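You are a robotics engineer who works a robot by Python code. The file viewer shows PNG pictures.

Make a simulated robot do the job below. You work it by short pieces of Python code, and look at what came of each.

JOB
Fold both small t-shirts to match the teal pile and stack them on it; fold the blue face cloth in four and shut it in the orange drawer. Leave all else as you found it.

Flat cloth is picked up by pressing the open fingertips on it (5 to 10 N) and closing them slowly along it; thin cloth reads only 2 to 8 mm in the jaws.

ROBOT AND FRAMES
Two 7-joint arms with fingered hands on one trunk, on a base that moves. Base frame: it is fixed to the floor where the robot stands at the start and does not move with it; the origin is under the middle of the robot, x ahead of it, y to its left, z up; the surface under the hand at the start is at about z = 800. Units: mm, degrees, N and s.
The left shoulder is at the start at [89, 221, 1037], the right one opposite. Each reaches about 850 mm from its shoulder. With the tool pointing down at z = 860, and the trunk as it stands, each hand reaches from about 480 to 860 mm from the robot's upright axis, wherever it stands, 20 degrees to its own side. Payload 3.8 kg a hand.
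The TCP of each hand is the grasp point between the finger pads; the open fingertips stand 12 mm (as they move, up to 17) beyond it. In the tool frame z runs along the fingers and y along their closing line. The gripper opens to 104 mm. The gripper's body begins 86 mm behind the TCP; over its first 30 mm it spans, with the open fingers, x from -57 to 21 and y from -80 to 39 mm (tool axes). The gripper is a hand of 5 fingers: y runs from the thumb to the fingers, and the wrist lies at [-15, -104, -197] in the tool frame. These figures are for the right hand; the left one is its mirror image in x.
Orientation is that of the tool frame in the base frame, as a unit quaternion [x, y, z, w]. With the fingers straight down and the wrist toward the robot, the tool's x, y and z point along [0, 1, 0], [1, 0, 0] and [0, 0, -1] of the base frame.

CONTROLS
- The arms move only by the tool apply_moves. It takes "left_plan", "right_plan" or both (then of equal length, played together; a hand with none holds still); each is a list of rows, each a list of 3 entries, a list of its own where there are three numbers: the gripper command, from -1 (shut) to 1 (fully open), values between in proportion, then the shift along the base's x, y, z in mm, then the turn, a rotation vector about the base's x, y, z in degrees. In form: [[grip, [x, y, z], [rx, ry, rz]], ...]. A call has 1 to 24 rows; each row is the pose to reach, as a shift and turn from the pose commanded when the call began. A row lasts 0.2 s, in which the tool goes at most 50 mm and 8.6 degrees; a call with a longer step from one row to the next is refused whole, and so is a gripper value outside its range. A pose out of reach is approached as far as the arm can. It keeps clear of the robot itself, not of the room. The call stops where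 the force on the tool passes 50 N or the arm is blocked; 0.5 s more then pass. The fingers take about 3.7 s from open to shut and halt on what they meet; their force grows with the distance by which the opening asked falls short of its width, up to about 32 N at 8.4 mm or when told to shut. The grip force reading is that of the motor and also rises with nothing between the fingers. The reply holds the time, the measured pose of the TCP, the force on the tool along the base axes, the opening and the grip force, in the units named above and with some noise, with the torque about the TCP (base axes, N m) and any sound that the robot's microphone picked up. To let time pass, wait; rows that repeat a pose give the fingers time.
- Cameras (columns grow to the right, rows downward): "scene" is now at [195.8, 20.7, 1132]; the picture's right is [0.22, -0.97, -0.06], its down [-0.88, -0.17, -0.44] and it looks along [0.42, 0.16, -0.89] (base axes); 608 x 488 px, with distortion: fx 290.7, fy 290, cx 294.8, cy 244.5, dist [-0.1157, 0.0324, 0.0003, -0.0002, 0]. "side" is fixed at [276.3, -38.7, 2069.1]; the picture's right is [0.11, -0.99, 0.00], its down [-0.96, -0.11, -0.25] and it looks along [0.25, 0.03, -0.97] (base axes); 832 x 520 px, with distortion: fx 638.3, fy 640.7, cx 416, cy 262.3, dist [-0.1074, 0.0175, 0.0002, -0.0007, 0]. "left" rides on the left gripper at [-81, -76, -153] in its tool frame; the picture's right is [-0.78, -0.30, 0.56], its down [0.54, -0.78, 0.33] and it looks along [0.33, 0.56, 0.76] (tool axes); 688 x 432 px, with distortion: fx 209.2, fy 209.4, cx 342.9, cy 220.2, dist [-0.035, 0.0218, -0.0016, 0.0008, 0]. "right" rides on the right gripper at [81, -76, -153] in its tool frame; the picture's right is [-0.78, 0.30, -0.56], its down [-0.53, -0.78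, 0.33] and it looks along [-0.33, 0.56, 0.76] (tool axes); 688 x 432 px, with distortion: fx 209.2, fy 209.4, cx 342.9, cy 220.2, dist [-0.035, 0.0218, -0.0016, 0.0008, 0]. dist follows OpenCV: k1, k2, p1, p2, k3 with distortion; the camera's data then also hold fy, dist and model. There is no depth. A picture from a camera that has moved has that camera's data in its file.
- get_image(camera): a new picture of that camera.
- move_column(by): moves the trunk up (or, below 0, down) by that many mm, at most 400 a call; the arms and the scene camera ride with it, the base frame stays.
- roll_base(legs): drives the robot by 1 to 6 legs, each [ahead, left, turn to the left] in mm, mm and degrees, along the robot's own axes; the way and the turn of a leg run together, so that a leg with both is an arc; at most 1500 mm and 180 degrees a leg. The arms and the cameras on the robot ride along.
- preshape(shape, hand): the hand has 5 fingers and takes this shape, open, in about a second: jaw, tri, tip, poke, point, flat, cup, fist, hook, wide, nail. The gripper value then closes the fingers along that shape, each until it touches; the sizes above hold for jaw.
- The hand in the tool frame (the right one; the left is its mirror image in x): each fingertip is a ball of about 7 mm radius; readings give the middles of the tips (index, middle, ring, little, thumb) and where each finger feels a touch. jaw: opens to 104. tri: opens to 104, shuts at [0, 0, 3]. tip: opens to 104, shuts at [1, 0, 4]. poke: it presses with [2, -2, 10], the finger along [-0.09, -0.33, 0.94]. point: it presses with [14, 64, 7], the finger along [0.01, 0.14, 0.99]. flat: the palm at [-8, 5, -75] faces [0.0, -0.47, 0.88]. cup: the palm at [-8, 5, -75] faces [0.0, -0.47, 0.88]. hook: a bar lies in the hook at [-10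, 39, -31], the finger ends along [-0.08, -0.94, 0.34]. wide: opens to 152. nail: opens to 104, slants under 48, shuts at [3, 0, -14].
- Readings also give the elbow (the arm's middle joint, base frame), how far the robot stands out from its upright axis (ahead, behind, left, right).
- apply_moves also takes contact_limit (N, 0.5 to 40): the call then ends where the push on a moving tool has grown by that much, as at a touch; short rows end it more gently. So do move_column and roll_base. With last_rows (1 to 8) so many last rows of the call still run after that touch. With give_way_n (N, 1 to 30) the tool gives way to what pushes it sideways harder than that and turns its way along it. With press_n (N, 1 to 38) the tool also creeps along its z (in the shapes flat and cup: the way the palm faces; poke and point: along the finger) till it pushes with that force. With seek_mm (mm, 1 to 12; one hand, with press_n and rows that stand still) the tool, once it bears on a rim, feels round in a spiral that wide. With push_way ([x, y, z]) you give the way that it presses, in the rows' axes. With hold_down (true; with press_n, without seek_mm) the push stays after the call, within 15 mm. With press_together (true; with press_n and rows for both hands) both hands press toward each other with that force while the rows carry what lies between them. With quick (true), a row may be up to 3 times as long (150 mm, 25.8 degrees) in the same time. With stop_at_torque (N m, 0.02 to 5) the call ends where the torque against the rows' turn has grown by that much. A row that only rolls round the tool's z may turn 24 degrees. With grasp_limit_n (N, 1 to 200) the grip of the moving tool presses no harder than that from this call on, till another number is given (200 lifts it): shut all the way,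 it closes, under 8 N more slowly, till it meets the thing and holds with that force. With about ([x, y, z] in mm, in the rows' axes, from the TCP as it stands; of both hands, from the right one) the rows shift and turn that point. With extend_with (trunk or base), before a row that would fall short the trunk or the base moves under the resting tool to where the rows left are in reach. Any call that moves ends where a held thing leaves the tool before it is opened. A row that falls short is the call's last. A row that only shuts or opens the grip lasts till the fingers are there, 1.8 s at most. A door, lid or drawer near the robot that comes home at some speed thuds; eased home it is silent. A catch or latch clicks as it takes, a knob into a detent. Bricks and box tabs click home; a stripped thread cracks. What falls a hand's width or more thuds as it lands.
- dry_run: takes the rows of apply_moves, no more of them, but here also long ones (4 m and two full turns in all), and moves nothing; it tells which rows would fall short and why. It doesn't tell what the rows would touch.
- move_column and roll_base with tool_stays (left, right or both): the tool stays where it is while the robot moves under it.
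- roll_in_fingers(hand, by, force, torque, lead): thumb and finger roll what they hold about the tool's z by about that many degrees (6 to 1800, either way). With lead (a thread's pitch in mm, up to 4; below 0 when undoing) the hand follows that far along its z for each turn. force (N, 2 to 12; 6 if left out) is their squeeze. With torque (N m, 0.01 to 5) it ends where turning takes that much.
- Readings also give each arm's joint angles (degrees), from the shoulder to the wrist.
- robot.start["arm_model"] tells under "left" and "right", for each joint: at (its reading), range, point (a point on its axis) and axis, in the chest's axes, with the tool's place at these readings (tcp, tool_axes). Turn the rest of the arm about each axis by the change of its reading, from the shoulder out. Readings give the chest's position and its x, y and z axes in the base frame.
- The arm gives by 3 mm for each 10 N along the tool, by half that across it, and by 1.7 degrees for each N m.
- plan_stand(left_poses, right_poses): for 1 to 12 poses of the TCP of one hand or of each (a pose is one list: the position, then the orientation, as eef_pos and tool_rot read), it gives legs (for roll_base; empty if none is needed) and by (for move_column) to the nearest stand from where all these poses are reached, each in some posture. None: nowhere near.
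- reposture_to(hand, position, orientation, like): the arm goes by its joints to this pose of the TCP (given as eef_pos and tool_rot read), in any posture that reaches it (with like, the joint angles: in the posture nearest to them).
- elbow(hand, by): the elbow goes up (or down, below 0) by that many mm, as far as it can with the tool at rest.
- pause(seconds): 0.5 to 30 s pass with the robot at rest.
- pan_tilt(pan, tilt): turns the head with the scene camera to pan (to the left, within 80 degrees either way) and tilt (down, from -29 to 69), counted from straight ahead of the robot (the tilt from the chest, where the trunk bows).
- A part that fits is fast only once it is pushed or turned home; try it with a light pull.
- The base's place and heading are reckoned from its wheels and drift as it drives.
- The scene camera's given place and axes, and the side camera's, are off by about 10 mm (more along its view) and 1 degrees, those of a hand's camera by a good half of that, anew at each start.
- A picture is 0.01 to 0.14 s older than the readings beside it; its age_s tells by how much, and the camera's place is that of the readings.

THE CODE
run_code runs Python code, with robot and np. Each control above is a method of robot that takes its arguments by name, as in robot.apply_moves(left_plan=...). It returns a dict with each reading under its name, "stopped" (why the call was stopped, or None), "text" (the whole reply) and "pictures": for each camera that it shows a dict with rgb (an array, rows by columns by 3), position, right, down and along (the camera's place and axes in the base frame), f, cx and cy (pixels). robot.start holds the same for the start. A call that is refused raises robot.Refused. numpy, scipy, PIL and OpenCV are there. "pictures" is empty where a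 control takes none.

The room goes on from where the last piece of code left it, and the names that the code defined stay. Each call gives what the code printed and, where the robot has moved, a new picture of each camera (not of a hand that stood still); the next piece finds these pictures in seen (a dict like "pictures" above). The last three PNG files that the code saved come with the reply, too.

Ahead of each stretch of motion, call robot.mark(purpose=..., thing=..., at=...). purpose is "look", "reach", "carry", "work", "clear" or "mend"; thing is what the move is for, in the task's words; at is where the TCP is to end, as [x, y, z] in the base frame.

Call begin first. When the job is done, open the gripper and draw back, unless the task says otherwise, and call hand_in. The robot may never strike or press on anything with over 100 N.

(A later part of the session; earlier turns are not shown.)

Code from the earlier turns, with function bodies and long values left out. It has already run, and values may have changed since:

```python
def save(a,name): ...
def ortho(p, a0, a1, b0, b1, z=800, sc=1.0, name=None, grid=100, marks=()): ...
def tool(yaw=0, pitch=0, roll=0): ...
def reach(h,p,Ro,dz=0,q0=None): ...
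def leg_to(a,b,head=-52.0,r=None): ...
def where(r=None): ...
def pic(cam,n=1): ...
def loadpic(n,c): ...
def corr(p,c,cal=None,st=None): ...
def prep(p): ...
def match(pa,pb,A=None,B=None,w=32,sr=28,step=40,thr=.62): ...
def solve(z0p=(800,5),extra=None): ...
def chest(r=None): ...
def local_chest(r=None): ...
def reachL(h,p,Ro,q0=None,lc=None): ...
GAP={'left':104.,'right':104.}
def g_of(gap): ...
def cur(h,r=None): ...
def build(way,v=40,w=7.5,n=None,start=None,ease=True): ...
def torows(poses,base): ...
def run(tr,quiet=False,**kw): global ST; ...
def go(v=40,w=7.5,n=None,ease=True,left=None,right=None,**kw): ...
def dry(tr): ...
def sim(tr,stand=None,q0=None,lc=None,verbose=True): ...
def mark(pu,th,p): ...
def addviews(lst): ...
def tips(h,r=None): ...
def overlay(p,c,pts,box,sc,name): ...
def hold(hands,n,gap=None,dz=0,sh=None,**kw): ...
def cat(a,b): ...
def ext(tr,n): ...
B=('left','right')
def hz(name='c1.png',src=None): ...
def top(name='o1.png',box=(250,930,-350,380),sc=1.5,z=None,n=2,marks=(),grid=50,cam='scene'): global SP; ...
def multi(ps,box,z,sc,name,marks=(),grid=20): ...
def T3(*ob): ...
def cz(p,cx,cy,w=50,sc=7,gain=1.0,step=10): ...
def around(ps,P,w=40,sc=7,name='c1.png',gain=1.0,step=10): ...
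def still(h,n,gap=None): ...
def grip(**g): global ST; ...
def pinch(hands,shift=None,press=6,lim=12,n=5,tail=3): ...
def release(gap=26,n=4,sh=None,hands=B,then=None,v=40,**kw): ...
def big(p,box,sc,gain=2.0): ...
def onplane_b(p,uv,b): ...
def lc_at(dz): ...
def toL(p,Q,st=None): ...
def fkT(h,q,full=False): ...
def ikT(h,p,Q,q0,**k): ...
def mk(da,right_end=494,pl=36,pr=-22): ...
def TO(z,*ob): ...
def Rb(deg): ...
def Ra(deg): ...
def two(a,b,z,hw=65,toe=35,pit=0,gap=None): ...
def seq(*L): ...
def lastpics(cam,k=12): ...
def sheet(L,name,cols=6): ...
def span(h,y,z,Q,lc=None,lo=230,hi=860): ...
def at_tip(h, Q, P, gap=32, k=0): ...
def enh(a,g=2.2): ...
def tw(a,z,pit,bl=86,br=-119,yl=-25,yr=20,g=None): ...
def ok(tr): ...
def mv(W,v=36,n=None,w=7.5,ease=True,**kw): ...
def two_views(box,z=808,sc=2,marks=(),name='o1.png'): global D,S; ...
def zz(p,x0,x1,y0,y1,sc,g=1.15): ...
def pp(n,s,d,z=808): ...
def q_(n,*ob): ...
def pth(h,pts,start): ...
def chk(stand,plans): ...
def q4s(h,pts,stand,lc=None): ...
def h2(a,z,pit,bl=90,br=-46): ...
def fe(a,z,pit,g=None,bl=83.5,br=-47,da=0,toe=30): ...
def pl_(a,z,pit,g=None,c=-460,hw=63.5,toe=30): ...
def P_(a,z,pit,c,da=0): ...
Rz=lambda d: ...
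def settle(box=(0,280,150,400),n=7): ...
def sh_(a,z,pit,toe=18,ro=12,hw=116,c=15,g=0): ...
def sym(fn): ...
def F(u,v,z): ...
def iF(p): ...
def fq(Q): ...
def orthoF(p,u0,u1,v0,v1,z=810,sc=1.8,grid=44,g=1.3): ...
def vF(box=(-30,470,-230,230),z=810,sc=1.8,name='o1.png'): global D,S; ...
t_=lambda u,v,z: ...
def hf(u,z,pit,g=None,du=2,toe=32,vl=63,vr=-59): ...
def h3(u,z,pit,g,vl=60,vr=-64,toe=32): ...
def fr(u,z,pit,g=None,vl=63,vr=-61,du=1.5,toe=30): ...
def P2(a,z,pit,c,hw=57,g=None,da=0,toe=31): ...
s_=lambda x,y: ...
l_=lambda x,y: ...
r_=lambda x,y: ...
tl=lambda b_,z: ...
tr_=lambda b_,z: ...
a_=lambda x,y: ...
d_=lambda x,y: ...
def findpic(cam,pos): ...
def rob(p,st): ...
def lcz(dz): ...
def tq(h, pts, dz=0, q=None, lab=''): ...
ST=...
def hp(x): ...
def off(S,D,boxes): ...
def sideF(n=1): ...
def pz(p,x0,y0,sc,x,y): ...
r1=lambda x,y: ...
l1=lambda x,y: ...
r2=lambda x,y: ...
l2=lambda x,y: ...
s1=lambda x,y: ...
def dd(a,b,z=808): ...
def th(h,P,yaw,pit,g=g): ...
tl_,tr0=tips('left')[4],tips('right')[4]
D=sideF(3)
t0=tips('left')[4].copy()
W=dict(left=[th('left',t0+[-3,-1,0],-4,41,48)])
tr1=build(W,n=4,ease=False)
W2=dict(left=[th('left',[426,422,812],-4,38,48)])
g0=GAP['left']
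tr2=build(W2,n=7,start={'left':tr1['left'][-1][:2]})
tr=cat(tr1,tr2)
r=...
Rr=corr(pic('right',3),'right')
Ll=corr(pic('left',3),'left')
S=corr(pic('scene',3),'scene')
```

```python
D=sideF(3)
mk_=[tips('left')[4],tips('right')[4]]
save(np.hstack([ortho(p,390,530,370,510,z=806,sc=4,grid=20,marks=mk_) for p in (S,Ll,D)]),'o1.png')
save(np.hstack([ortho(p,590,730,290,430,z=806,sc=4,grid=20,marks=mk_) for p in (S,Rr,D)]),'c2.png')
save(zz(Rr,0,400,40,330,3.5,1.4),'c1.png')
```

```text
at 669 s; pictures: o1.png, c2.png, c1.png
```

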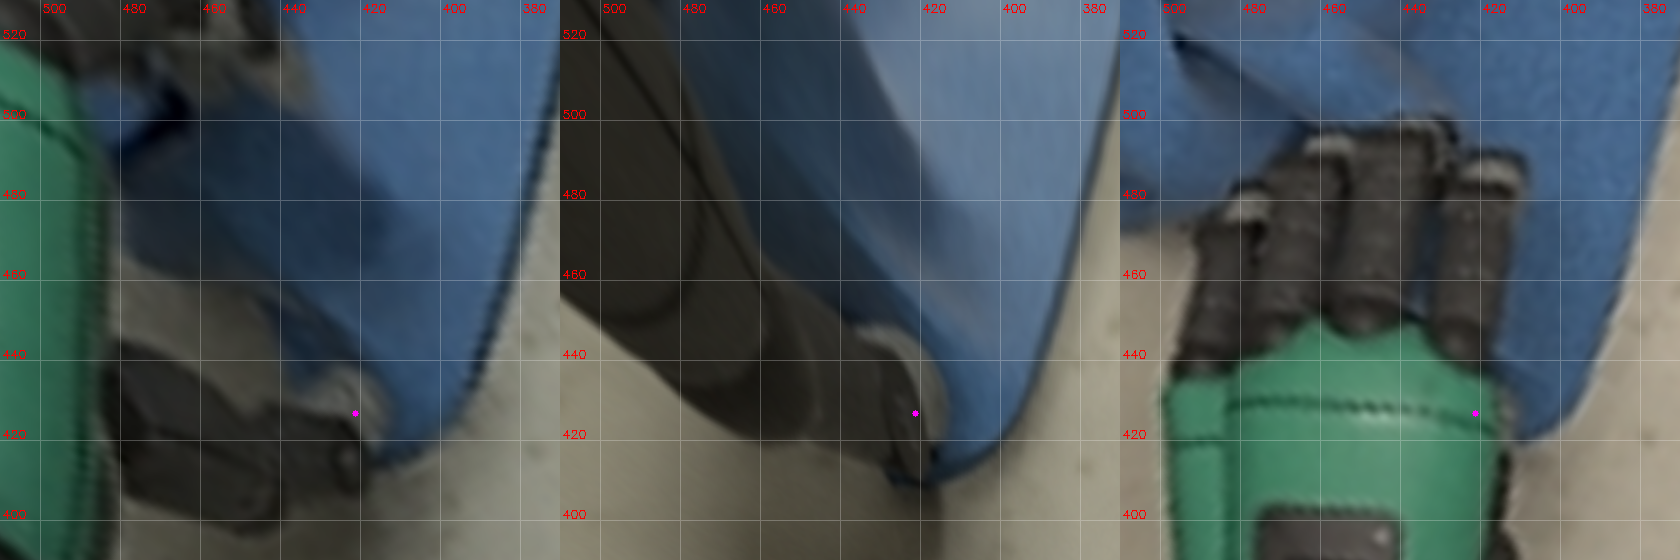

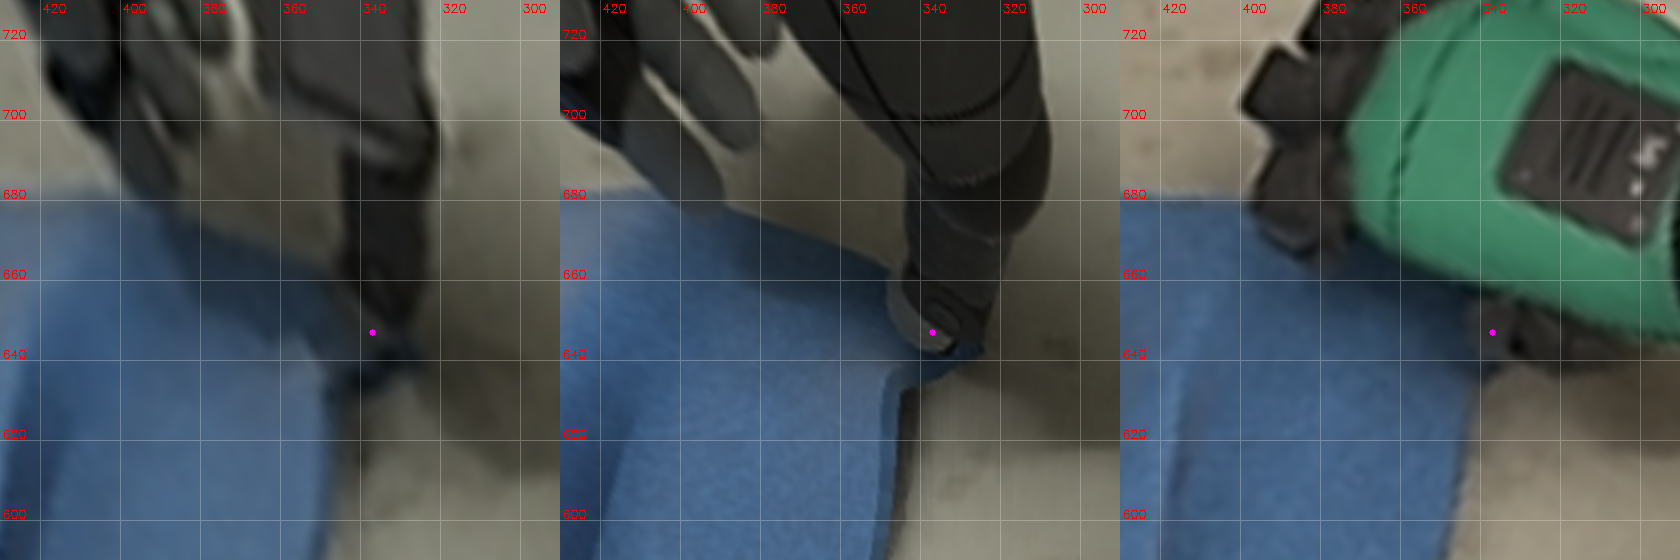

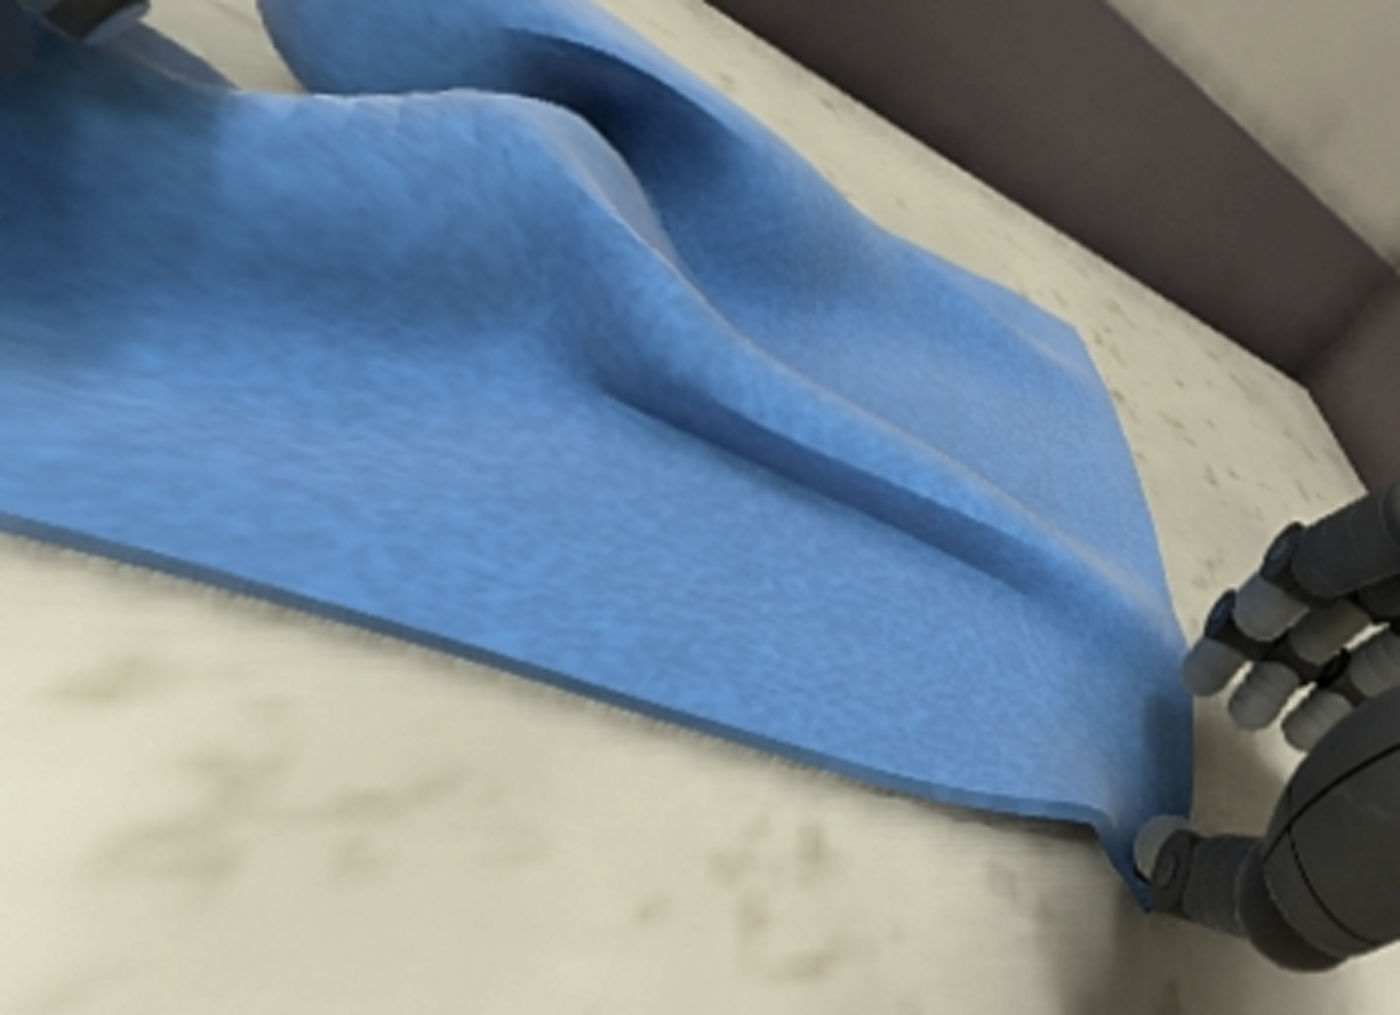

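```python
zl,zr=811.5,810.
W=dict(left=[th('left',[415,392,zl],2,34,40),th('left',[410,376,zl],10,12,30)],right=[th('right',[640,308,zr],78,18,32),th('right',[636,293,zr],88,10,30)])
tr=build(W,n=10);sim(tr)
mark('work','blue face cloth',W['right'][-1][0])
if ok(tr): r=run(tr,press_n=3.5,push_way=[0,0,-1])
for h in B: print(h,tips(h)[[0,1,4]])
Rr=corr(pic('right',3),'right');Ll=corr(pic('left',3),'left');S=corr(pic('scene',3),'scene')
save(np.hstack([zz(Ll,280,420,190,330,5.6,1.4),zz(Rr,270,410,190,330,5.6,1.4)]),'c1.png')
```

```text
left bad [] of 10 elbow min 899 margin 26 q [ 46.  37. -45. 114.  26. -67.  35.]
right bad [] of 10 elbow min 944 margin 38 q [ 73.  15. -42.  48.  76. -62. -48.]
t 671.2 stopped None
left T [430.9 380.1 813.8] y [0.96, 0.17, 0.2] z [0.2, 0.04, -0.98] F [ 0.3 -0.2  1.4] gap 23.2 gf 2.0 q [45.0, 37.0, -44.2, 114.0, 25.1, -66.7, 34.2] elb [-14.4 470.6 901.1]
right T [637.1 315.3 816.6] y [0.03, 0.99, 0.17] z [0.0, 0.17, -0.99] F [-0.3  1.5  2.7] gap 29.7 gf 0.1 q [72.7, 14.5, -39.5, 47.3, 74.0, -63.1, -48.1] elb [407.5 -45.5 976. ]
  | left joints allow a turn about the tool's z of: [200.0, -100.0]
  | right joints allow a turn about the tool's z of: [130.0, -10.0]
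left [[449.3 377.  813.7]
 [447.8 394.2 815.4]
 [421.3 377.1 811.3]]
right [[632.1 337.4 816.7]
 [648.5 337.3 815.5]
 [636.  295.4 810.6]]
at 671 s; pictures: scene, right, left, side, c1.png
```

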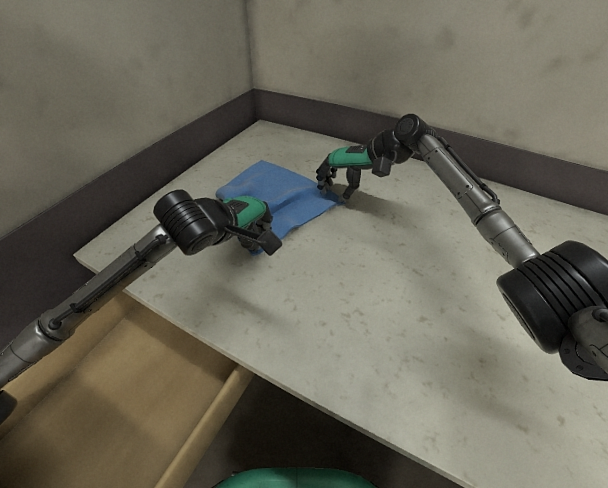

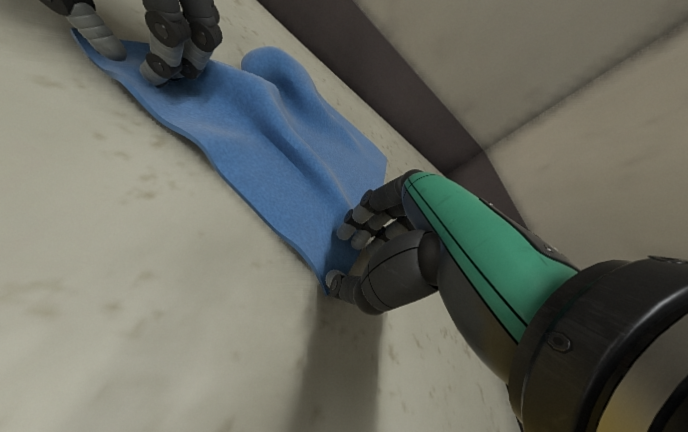

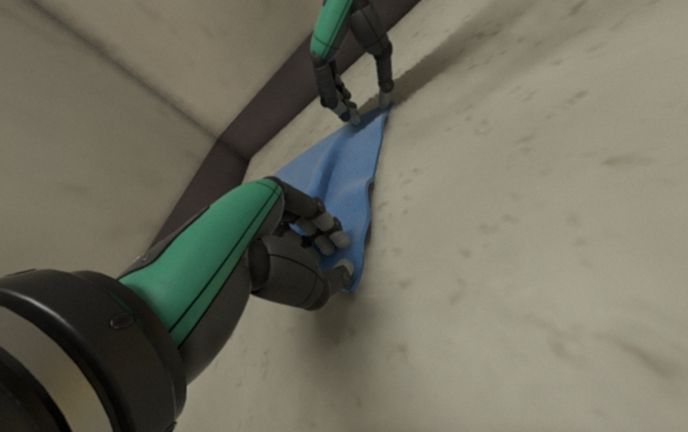

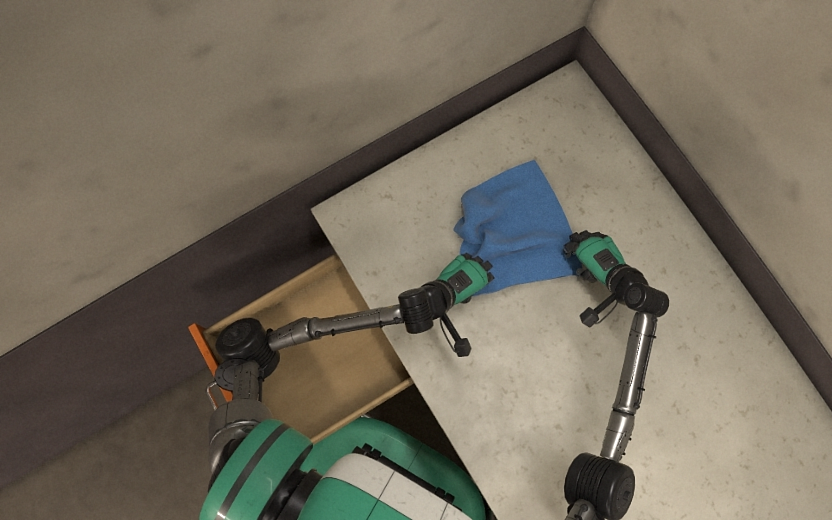

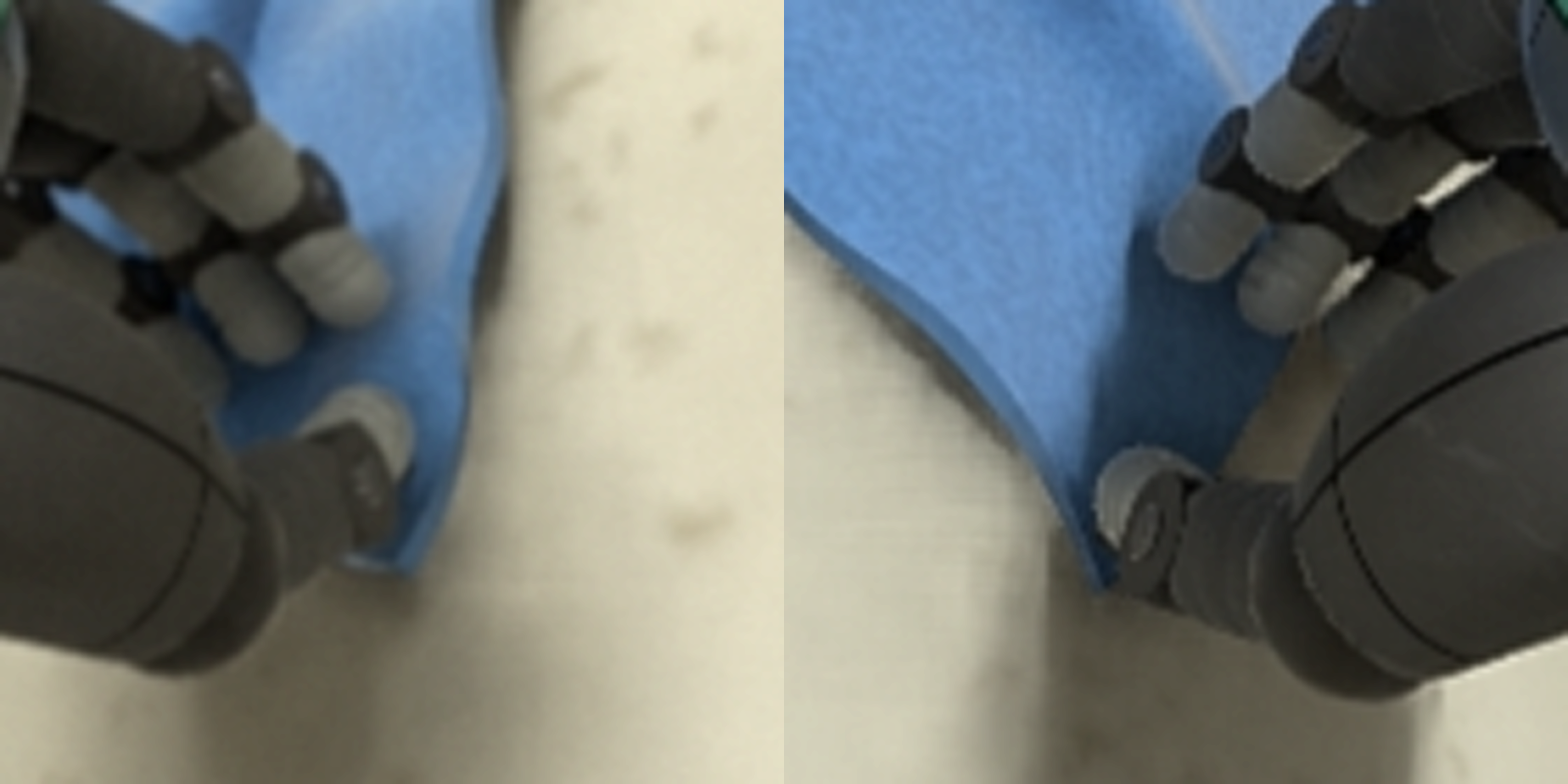

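```python
D=sideF(3)
mk_=list(tips('left')[[0,1,4]])+list(tips('right')[[0,1,4]])
save(np.hstack([ortho(p,380,520,330,470,z=806,sc=4,grid=20,marks=mk_) for p in (S,Ll,Rr)]),'o1.png')
save(np.hstack([ortho(p,570,710,260,400,z=806,sc=4,grid=20,marks=mk_) for p in (S,Rr,D)]),'c2.png')
q_('C3',pz(Ll,280,190,5.6,412,570),(Rr,(73,29)))
q_('C2',pz(Rr,270,190,5.6,1102-784,588),(Ll,(392,104)))
save(ortho(D,380,720,260,600,z=806,sc=2.6,grid=20,marks=mk_),'c1.png')
```

```text
C3 [403.1 373.8 804.9] [1.7, 1.7]
C2 [640.  286.9 799.4] [1.3, 1.3]
at 671 s; pictures: o1.png, c2.png, c1.png
```

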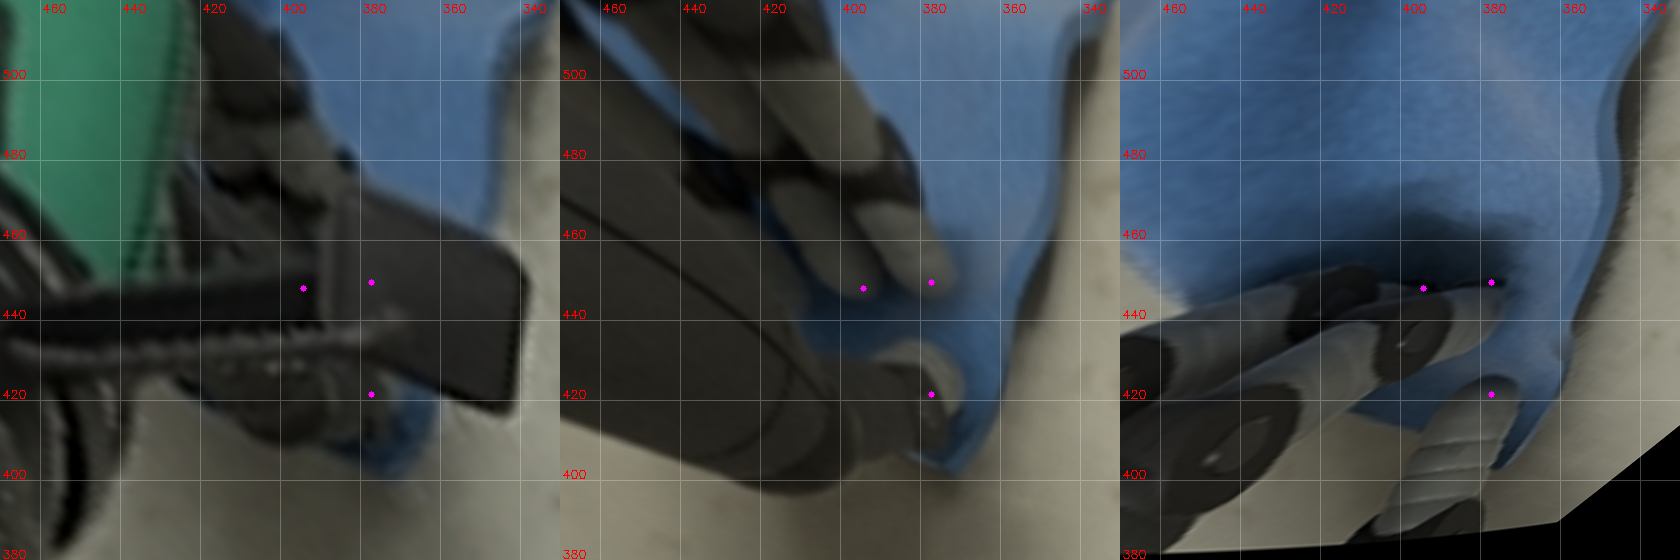

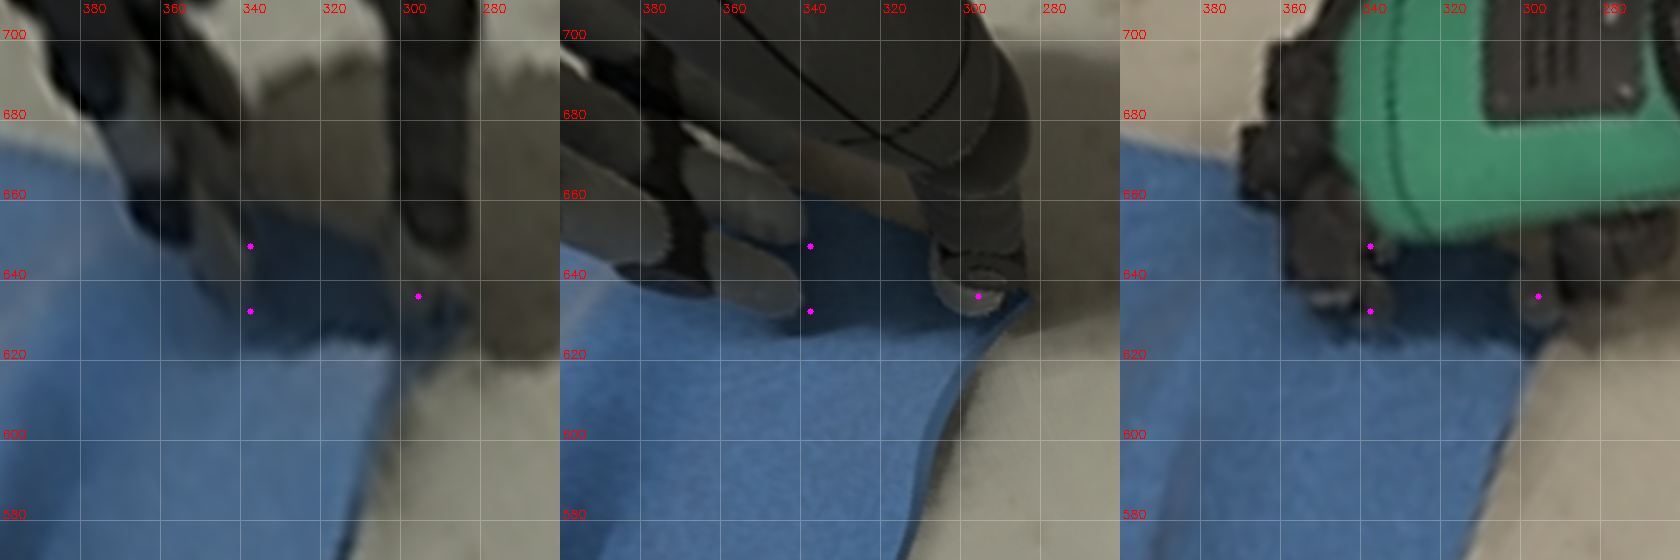

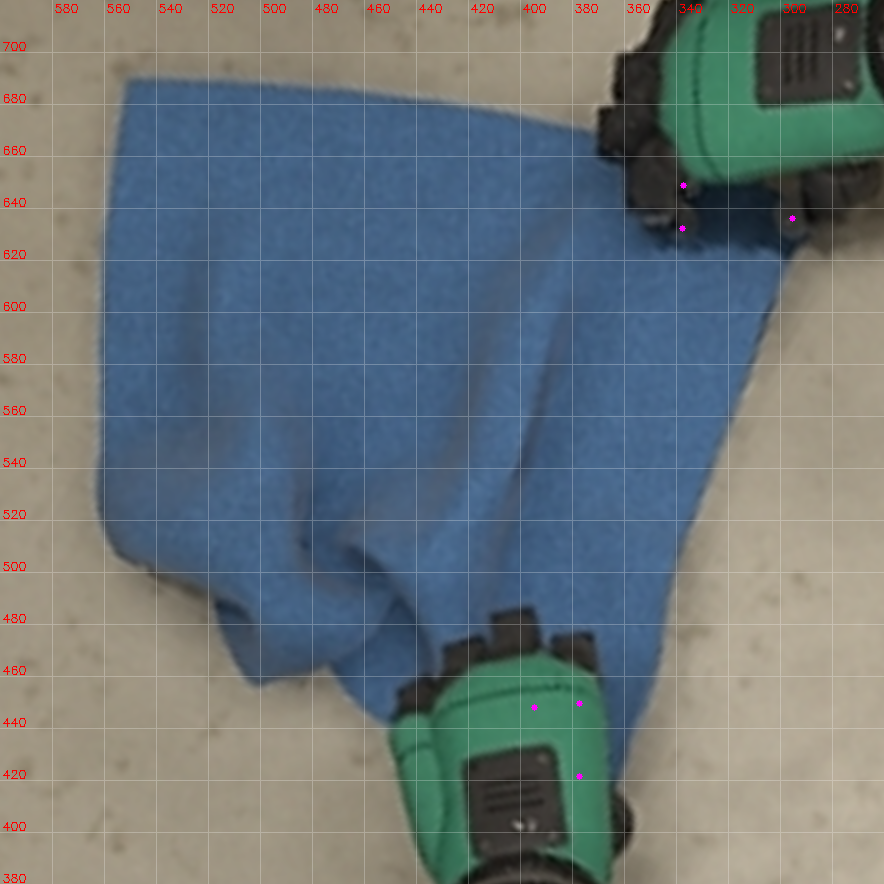

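```python
W=dict(left=[th('left',[411,377,817],14,6,32),th('left',[410,378,812],18,0,32)],right=[th('right',[635.5,295,811],91,5,30),th('right',[635,295,811],93,0,30)])
mark('reach','blue face cloth',W['right'][-1][0])
r=mv(W,n=4,ease=False)
for h in B: print(h,tips(h)[[0,1,4]])
if r and not r['stopped'] and np.linalg.norm(tips('left')[0]-tips('left')[4])>39:
    mark('work','blue face cloth',W['right'][-1][0])
    r=pinch(B,press=6,lim=14)
for h in B: print(h,tips(h)[[0,1,4]])
Rr=corr(pic('right',3),'right');Ll=corr(pic('left',3),'left');S=corr(pic('scene',3),'scene')
save(np.hstack([zz(Ll,280,420,190,330,5.6,1.4),zz(Rr,270,410,190,330,5.6,1.4)]),'c1.png')
```

```text
t 673.4 stopped None
left T [433.5 385.7 814.1] y [0.95, 0.31, -0.0] z [0.0, -0.0, -1.0] F [-0.4 -0.4  1.2] gap 32.8 gf 0.0 q [52.0, 30.3, -44.7, 106.2, 29.3, -81.8, 36.5] elb [ 30.3 460.8 909.1]
right T [634.2 317.6 813.7] y [-0.05, 1.0, 0.0] z [0.0, 0.0, -1.0] F [-0.3  1.   1. ] gap 22.4 gf 1.0 q [81.8, 7.0, -43.4, 31.2, 71.6, -69.1, -53.4] elb [ 404.1   -1.  1016.1]
  | left joints allow a turn about the tool's z of: [150.0, -60.0]
  | right joints allow a turn about the tool's z of: [120.0, 0.0]
left [[457.  386.7 809.8]
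 [452.1 403.8 810.1]
 [410.9 378.  810.5]]
right [[628.  333.8 811. ]
 [644.2 335.7 809.3]
 [634.5 300.4 810.9]]
pressed [('left', array([433.2, 385.5, 813.5]), 7.0), ('right', array([634. , 318.2, 813. ]), 7.6)]
t 678.0 stopped None
left T [433.8 385.5 812.5] y [0.95, 0.3, 0.01] z [0.01, -0.01, -1.0] F [ 2.2 -0.7  6.1] gap 10.9 gf 14.1 q [51.6, 30.3, -44.7, 106.1, 28.9, -81.0, 36.5] elb [ 28.9 460.8 907.1]
right T [632.8 319.2 813. ] y [-0.05, 1.0, 0.01] z [0.0, 0.01, -1.0] F [-1.6  1.7  6.2] gap 8.1 gf 14.3 q [81.6, 6.8, -43.3, 31.1, 71.6, -68.7, -53.7] elb [ 403.4   -0.4 1015.1]
  | left_mean force: [0.8, -1.69, 5.45]
  | right_mean force: [0.58, 1.82, 5.94]
  | left joints allow a turn about the tool's z of: [150.0, -60.0]
  | right joints allow a turn about the tool's z of: [120.0, 0.0]
left [[445.9 384.8 809.9]
 [441.2 399.4 809.6]
 [428.  384.1 811.3]]
right [[625.9 328.4 810.4]
 [643.7 329.5 809.9]
 [631.2 314.7 813.8]]
at 683 s; pictures: scene, right, left, side, c1.png
```

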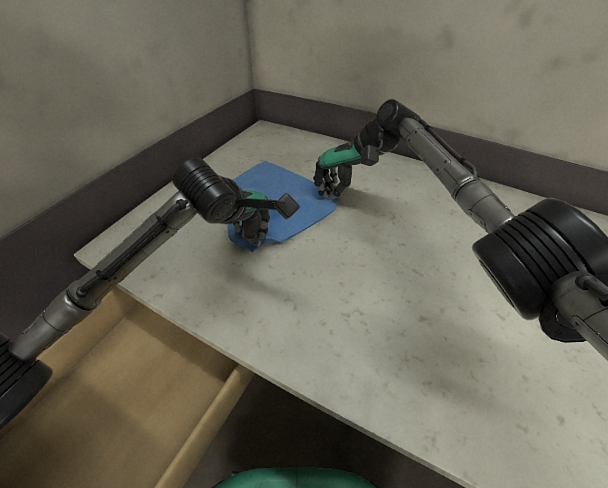

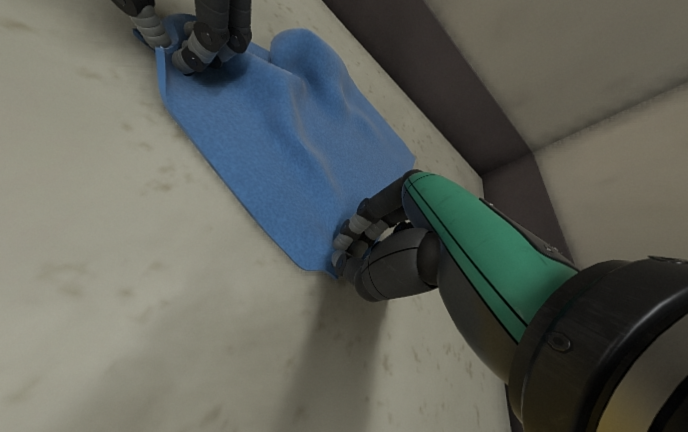

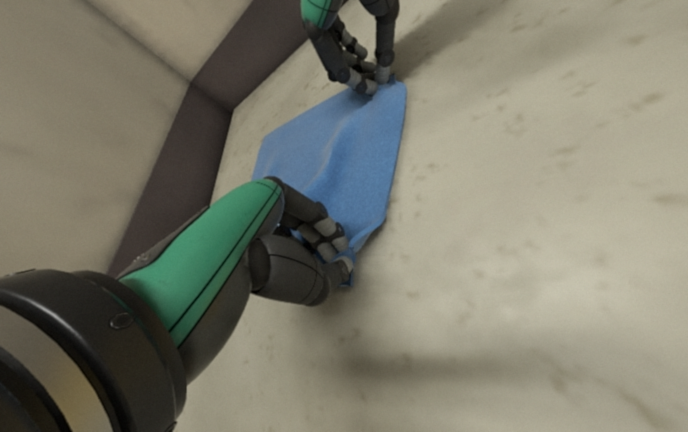

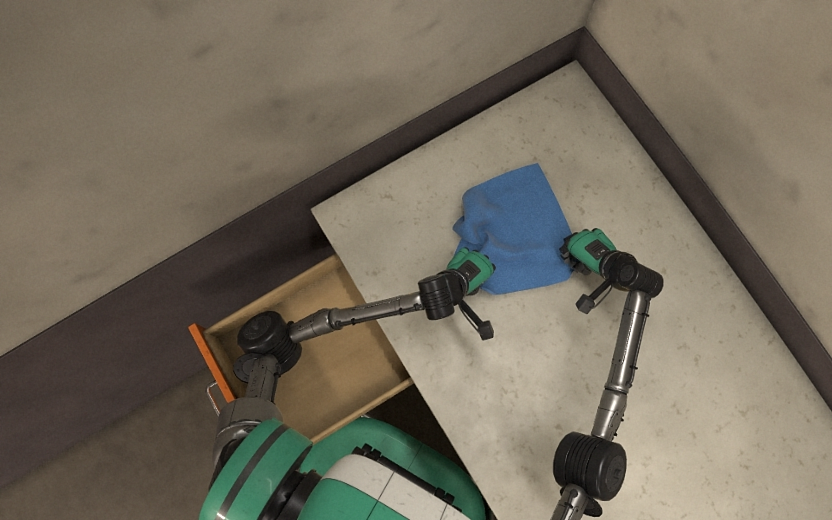

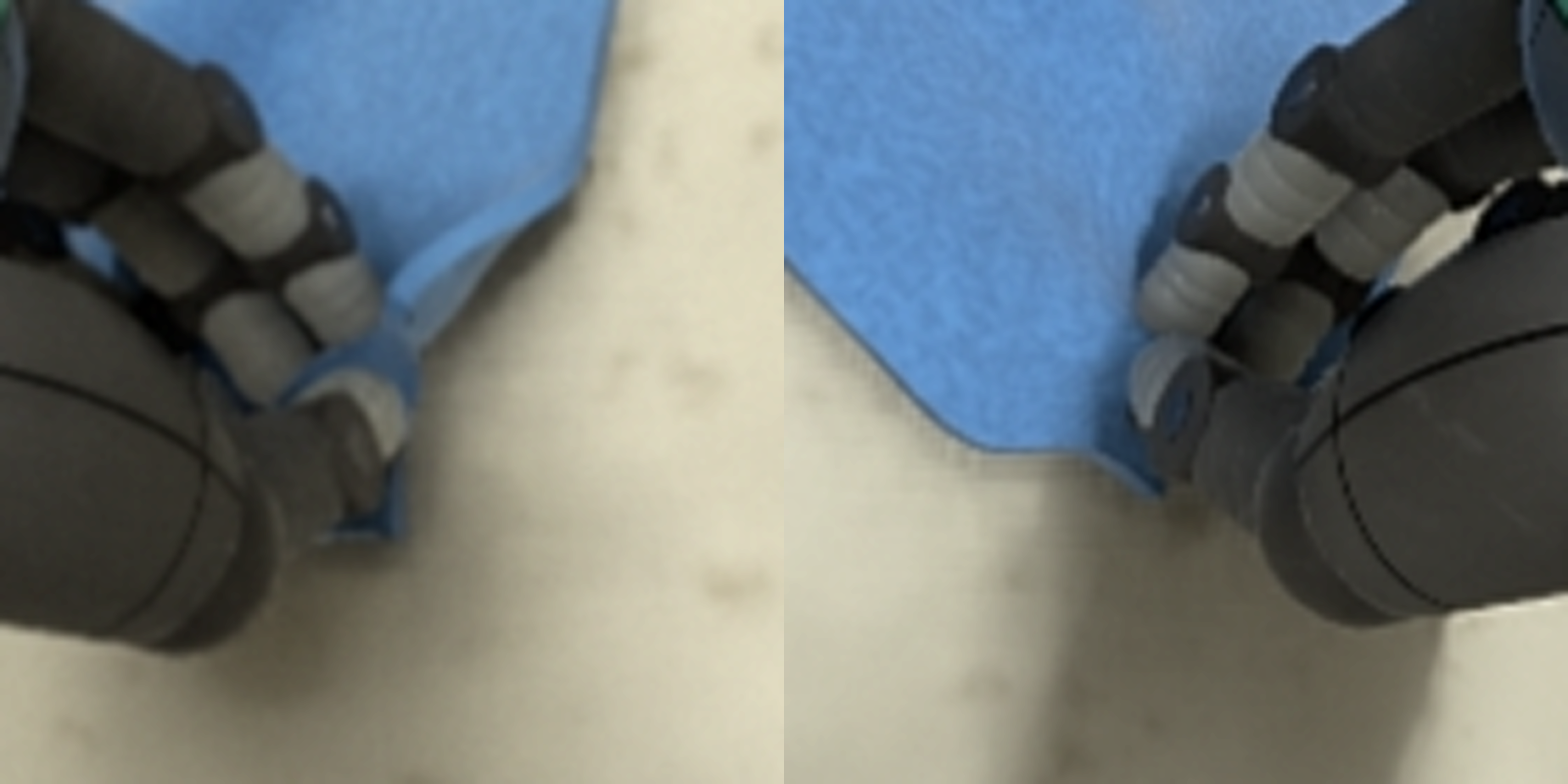

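```python
save(np.hstack([zz(Ll,335,425,35,125,8.5,1.6),zz(Rr,300,390,210,300,8.5,1.7)]),'c1.png')
save(np.hstack([zz(Rr,125,245,0,120,6,1.5),zz(S,295,365,155,225,10.3,1.5)[:720]]),'c2.png')
print(ST['text'])
```

```text
t: 678.0
left_eef_pos: [570.8, -104.5, 812.5]
left_tool_rot: [0.884, 0.467, -0.002, 0.005]
left_ft_force: [0.8, -2.2, 6.1]
left_mean force: [0.8, -1.69, 5.45]
left_ft_torque: [0.0, -0.06, -0.01]
left_finger_gap: 10.9
left_finger_force: 14.1
left_shape: jaw
left_fingertips: [[-4.3, 11.3, 2.7], [11.0, 11.3, 2.9], [26.9, 6.4, 1.4], [42.6, 9.8, -12.3], [0.5, -5.9, 1.2]]
left_joint angles: [51.6, 30.3, -44.7, 106.1, 28.9, -81.0, 36.5]
left_elbow: [380.9, 260.9, 907.1]
right_eef_pos: [641.1, -302.1, 813.0]
right_tool_rot: [0.415, 0.91, 0.002, 0.003]
right_ft_force: [0.4, 2.3, 6.2]
right_mean force: [0.58, 1.82, 5.94]
right_ft_torque: [0.06, -0.04, 0.03]
right_finger_gap: 8.1
right_finger_force: 14.3
right_shape: jaw
right_fingertips: [[6.4, 9.5, 2.6], [-11.4, 9.7, 3.2], [-27.4, 5.6, 0.4], [-40.9, 7.5, -13.0], [1.8, -4.4, -0.8]]
right_joint angles: [81.6, 6.8, -43.3, 31.1, 71.6, -68.7, -53.7]
right_elbow: [248.0, -318.1, 1015.1]
left joints allow a turn about the tool's z of: [150.0, -60.0]
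right joints allow a turn about the tool's z of: [120.0, 0.0]
trunk travel left (down, up): [-179.0, 278.0]
robot x, y, heading: [14.9, 35.2, -22.2]
stands out: [770.0, 390.0, 430.0, 360.0]
chest position: [39.6, 21.8, 1102.8]
chest axes: [[0.9065, -0.3717, -0.2003], [0.3793, 0.9253, -0.0001], [0.1854, -0.0759, 0.9797]]
head pan, tilt: [0.1, 35.9]
at 683 s; pictures: c1.png, c2.png
```

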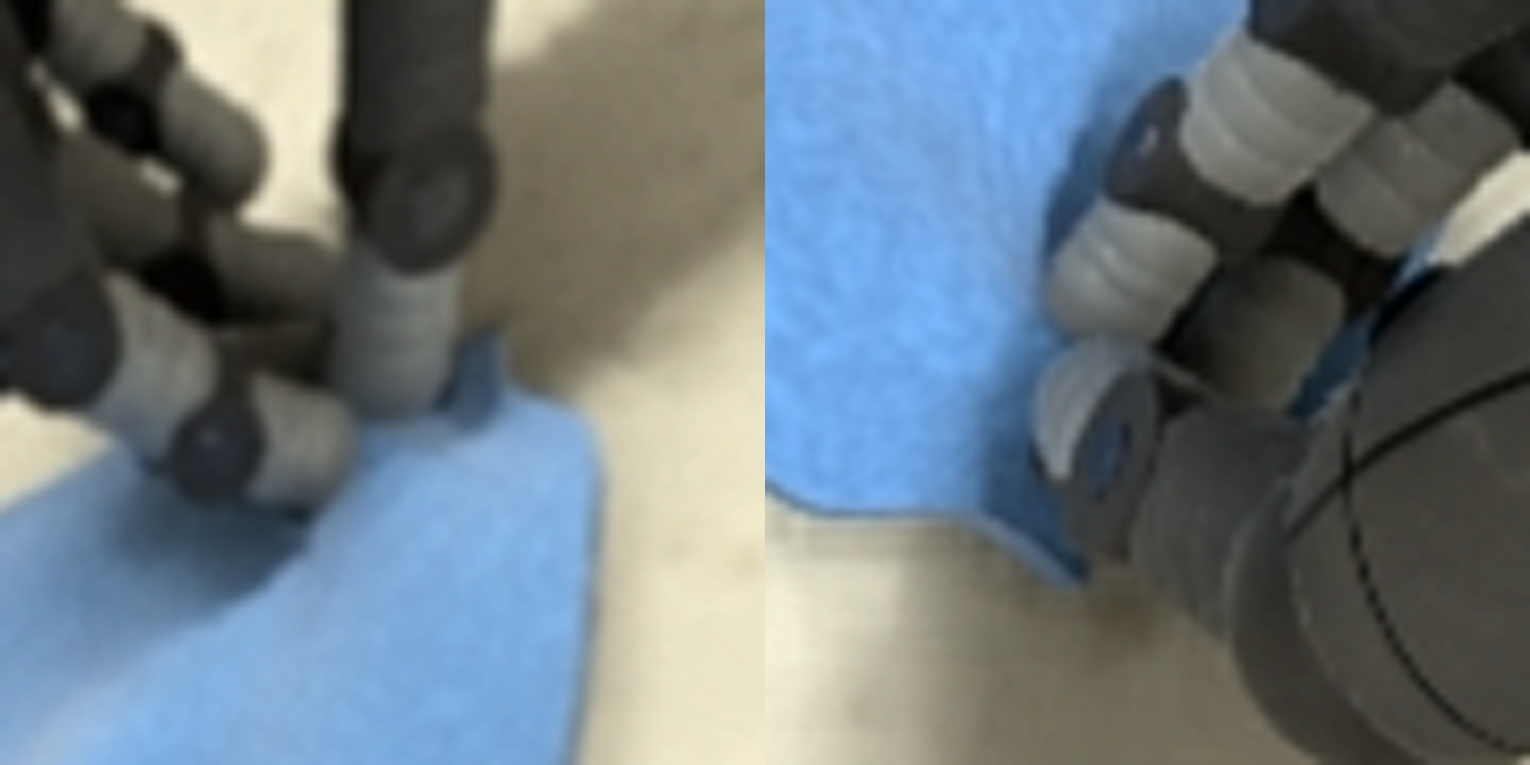

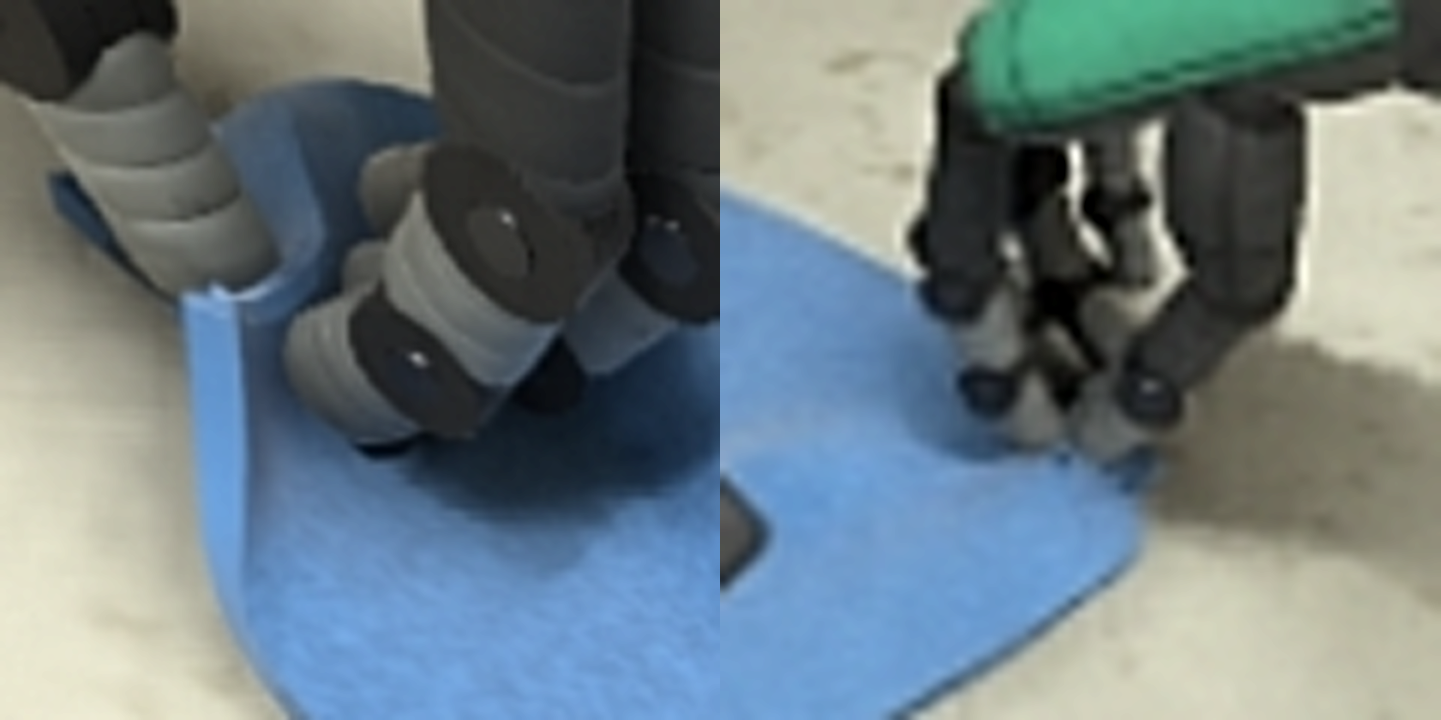

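```python
mark('mend','blue face cloth',[630,308,822])
r=mv(dict(right=[([633,318,822],tool(93),10),([630,306,823],tool(95),40)]),n=6,ease=False)
r=run(hold(['right'],2)) if ST['right_finger_gap']<37 else r
print(tips('right')[[0,1,4]])
Rr=corr(pic('right',3),'right');Ll=corr(pic('left',3),'left');S=corr(pic('scene',3),'scene');D=sideF(2)
mk_=list(tips('right')[[0,1,4]])
save(np.hstack([ortho(p,560,700,240,380,z=805,sc=4,grid=20,marks=mk_) for p in (S,Rr,Ll)]),'c2.png')
```

```text
t 684.4 stopped None
right T [630.3 304.6 819.4] y [-0.09, 1.0, -0.0] z [-0.0, -0.0, -1.0] F [-0.2  0.8 -0.7] gap 37.0 gf 0.0 q [80.1, 9.8, -42.8, 36.7, 71.9, -72.0, -53.2] elb [ 408.9  -16.  1007.9]
  | right joints allow a turn about the tool's z of: [130.0, 0.0]
[[621.4 331.4 815.3]
 [638.8 332.4 815.1]
 [633.1 277.  816.7]]
at 684 s; pictures: scene, right, side, c2.png
```

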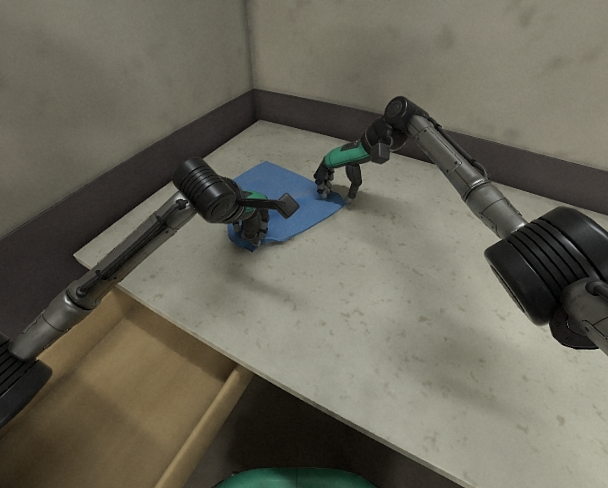

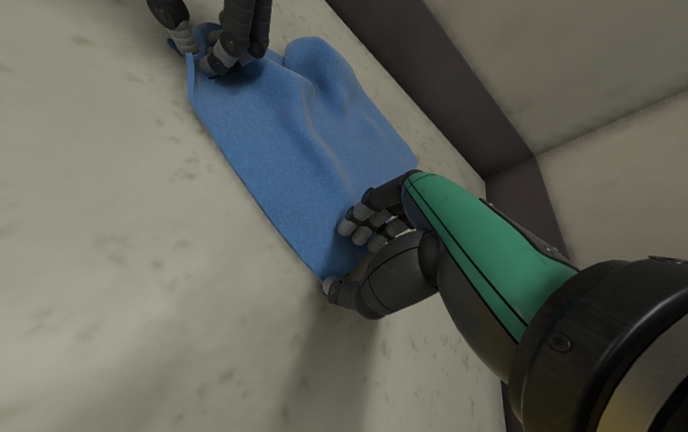

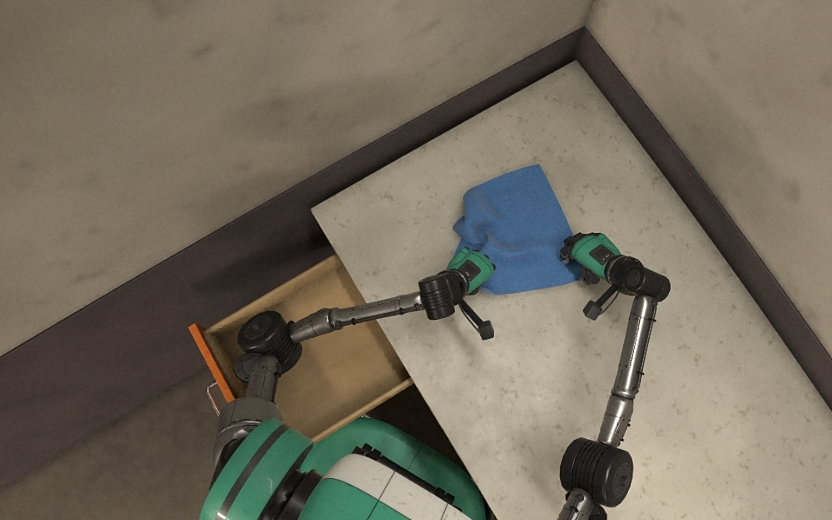

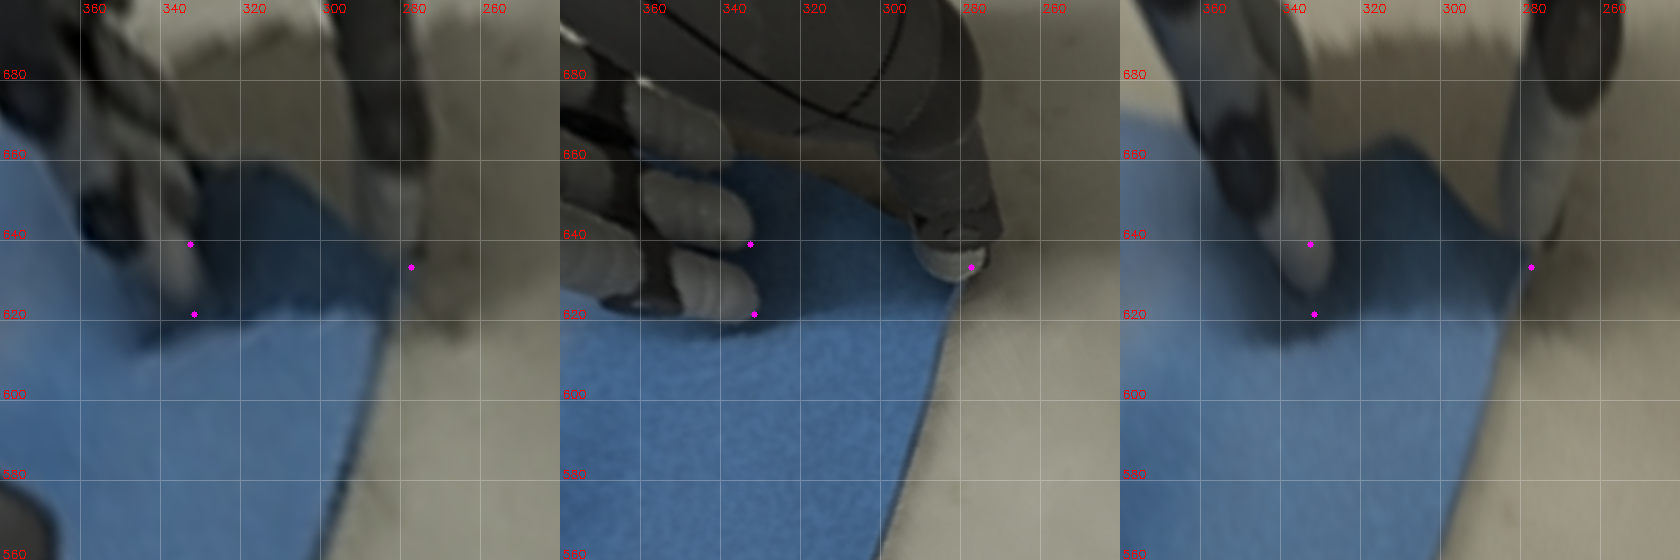

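```python
r=mv(dict(right=[th('right',[632,284,812],95,0,40)]),n=2,ease=False)
print(tips('right')[[0,1,4]])
r=pinch(['right'],press=6,lim=14,n=6)
print(tips('right')[[0,1,4]])
Rr=corr(pic('right',3),'right');Ll=corr(pic('left',3),'left')
save(np.hstack([zz(Ll,335,425,35,125,8.5,1.6),zz(Rr,300,390,210,300,8.5,1.7)]),'c1.png')
```

```text
t 685.9 stopped None
right T [630.8 311.8 814.8] y [-0.09, 1.0, -0.0] z [-0.0, -0.0, -1.0] F [-0.4  0.4  0.6] gap 38.6 gf 0.1 q [81.3, 7.7, -42.8, 32.5, 71.9, -70.9, -54.8] elb [ 406.    -5.1 1014.1]
  | right joints allow a turn about the tool's z of: [120.0, 0.0]
[[621.8 338.6 810.7]
 [639.2 339.6 810.5]
 [634.3 284.3 811.6]]
pressed [('right', array([630.2, 312.5, 812.9]), 6.2)]
t 689.9 stopped None
right T [630.2 313.6 812.6] y [-0.09, 1.0, 0.0] z [0.0, 0.0, -1.0] F [-1.1  3.   7.2] gap 9.0 gf 13.7 q [81.1, 7.4, -42.7, 32.1, 71.8, -70.4, -55.3] elb [ 404.5   -3.8 1013.2]
  | left_mean force: [1.1, -2.07, 7.31]
  | right_mean force: [0.66, 2.93, 5.69]
  | right joints allow a turn about the tool's z of: [120.0, 0.0]
[[623.2 325.1 808.9]
 [640.7 325.8 809.3]
 [629.  309.  812.6]]
at 693 s; pictures: scene, right, side, c1.png
```

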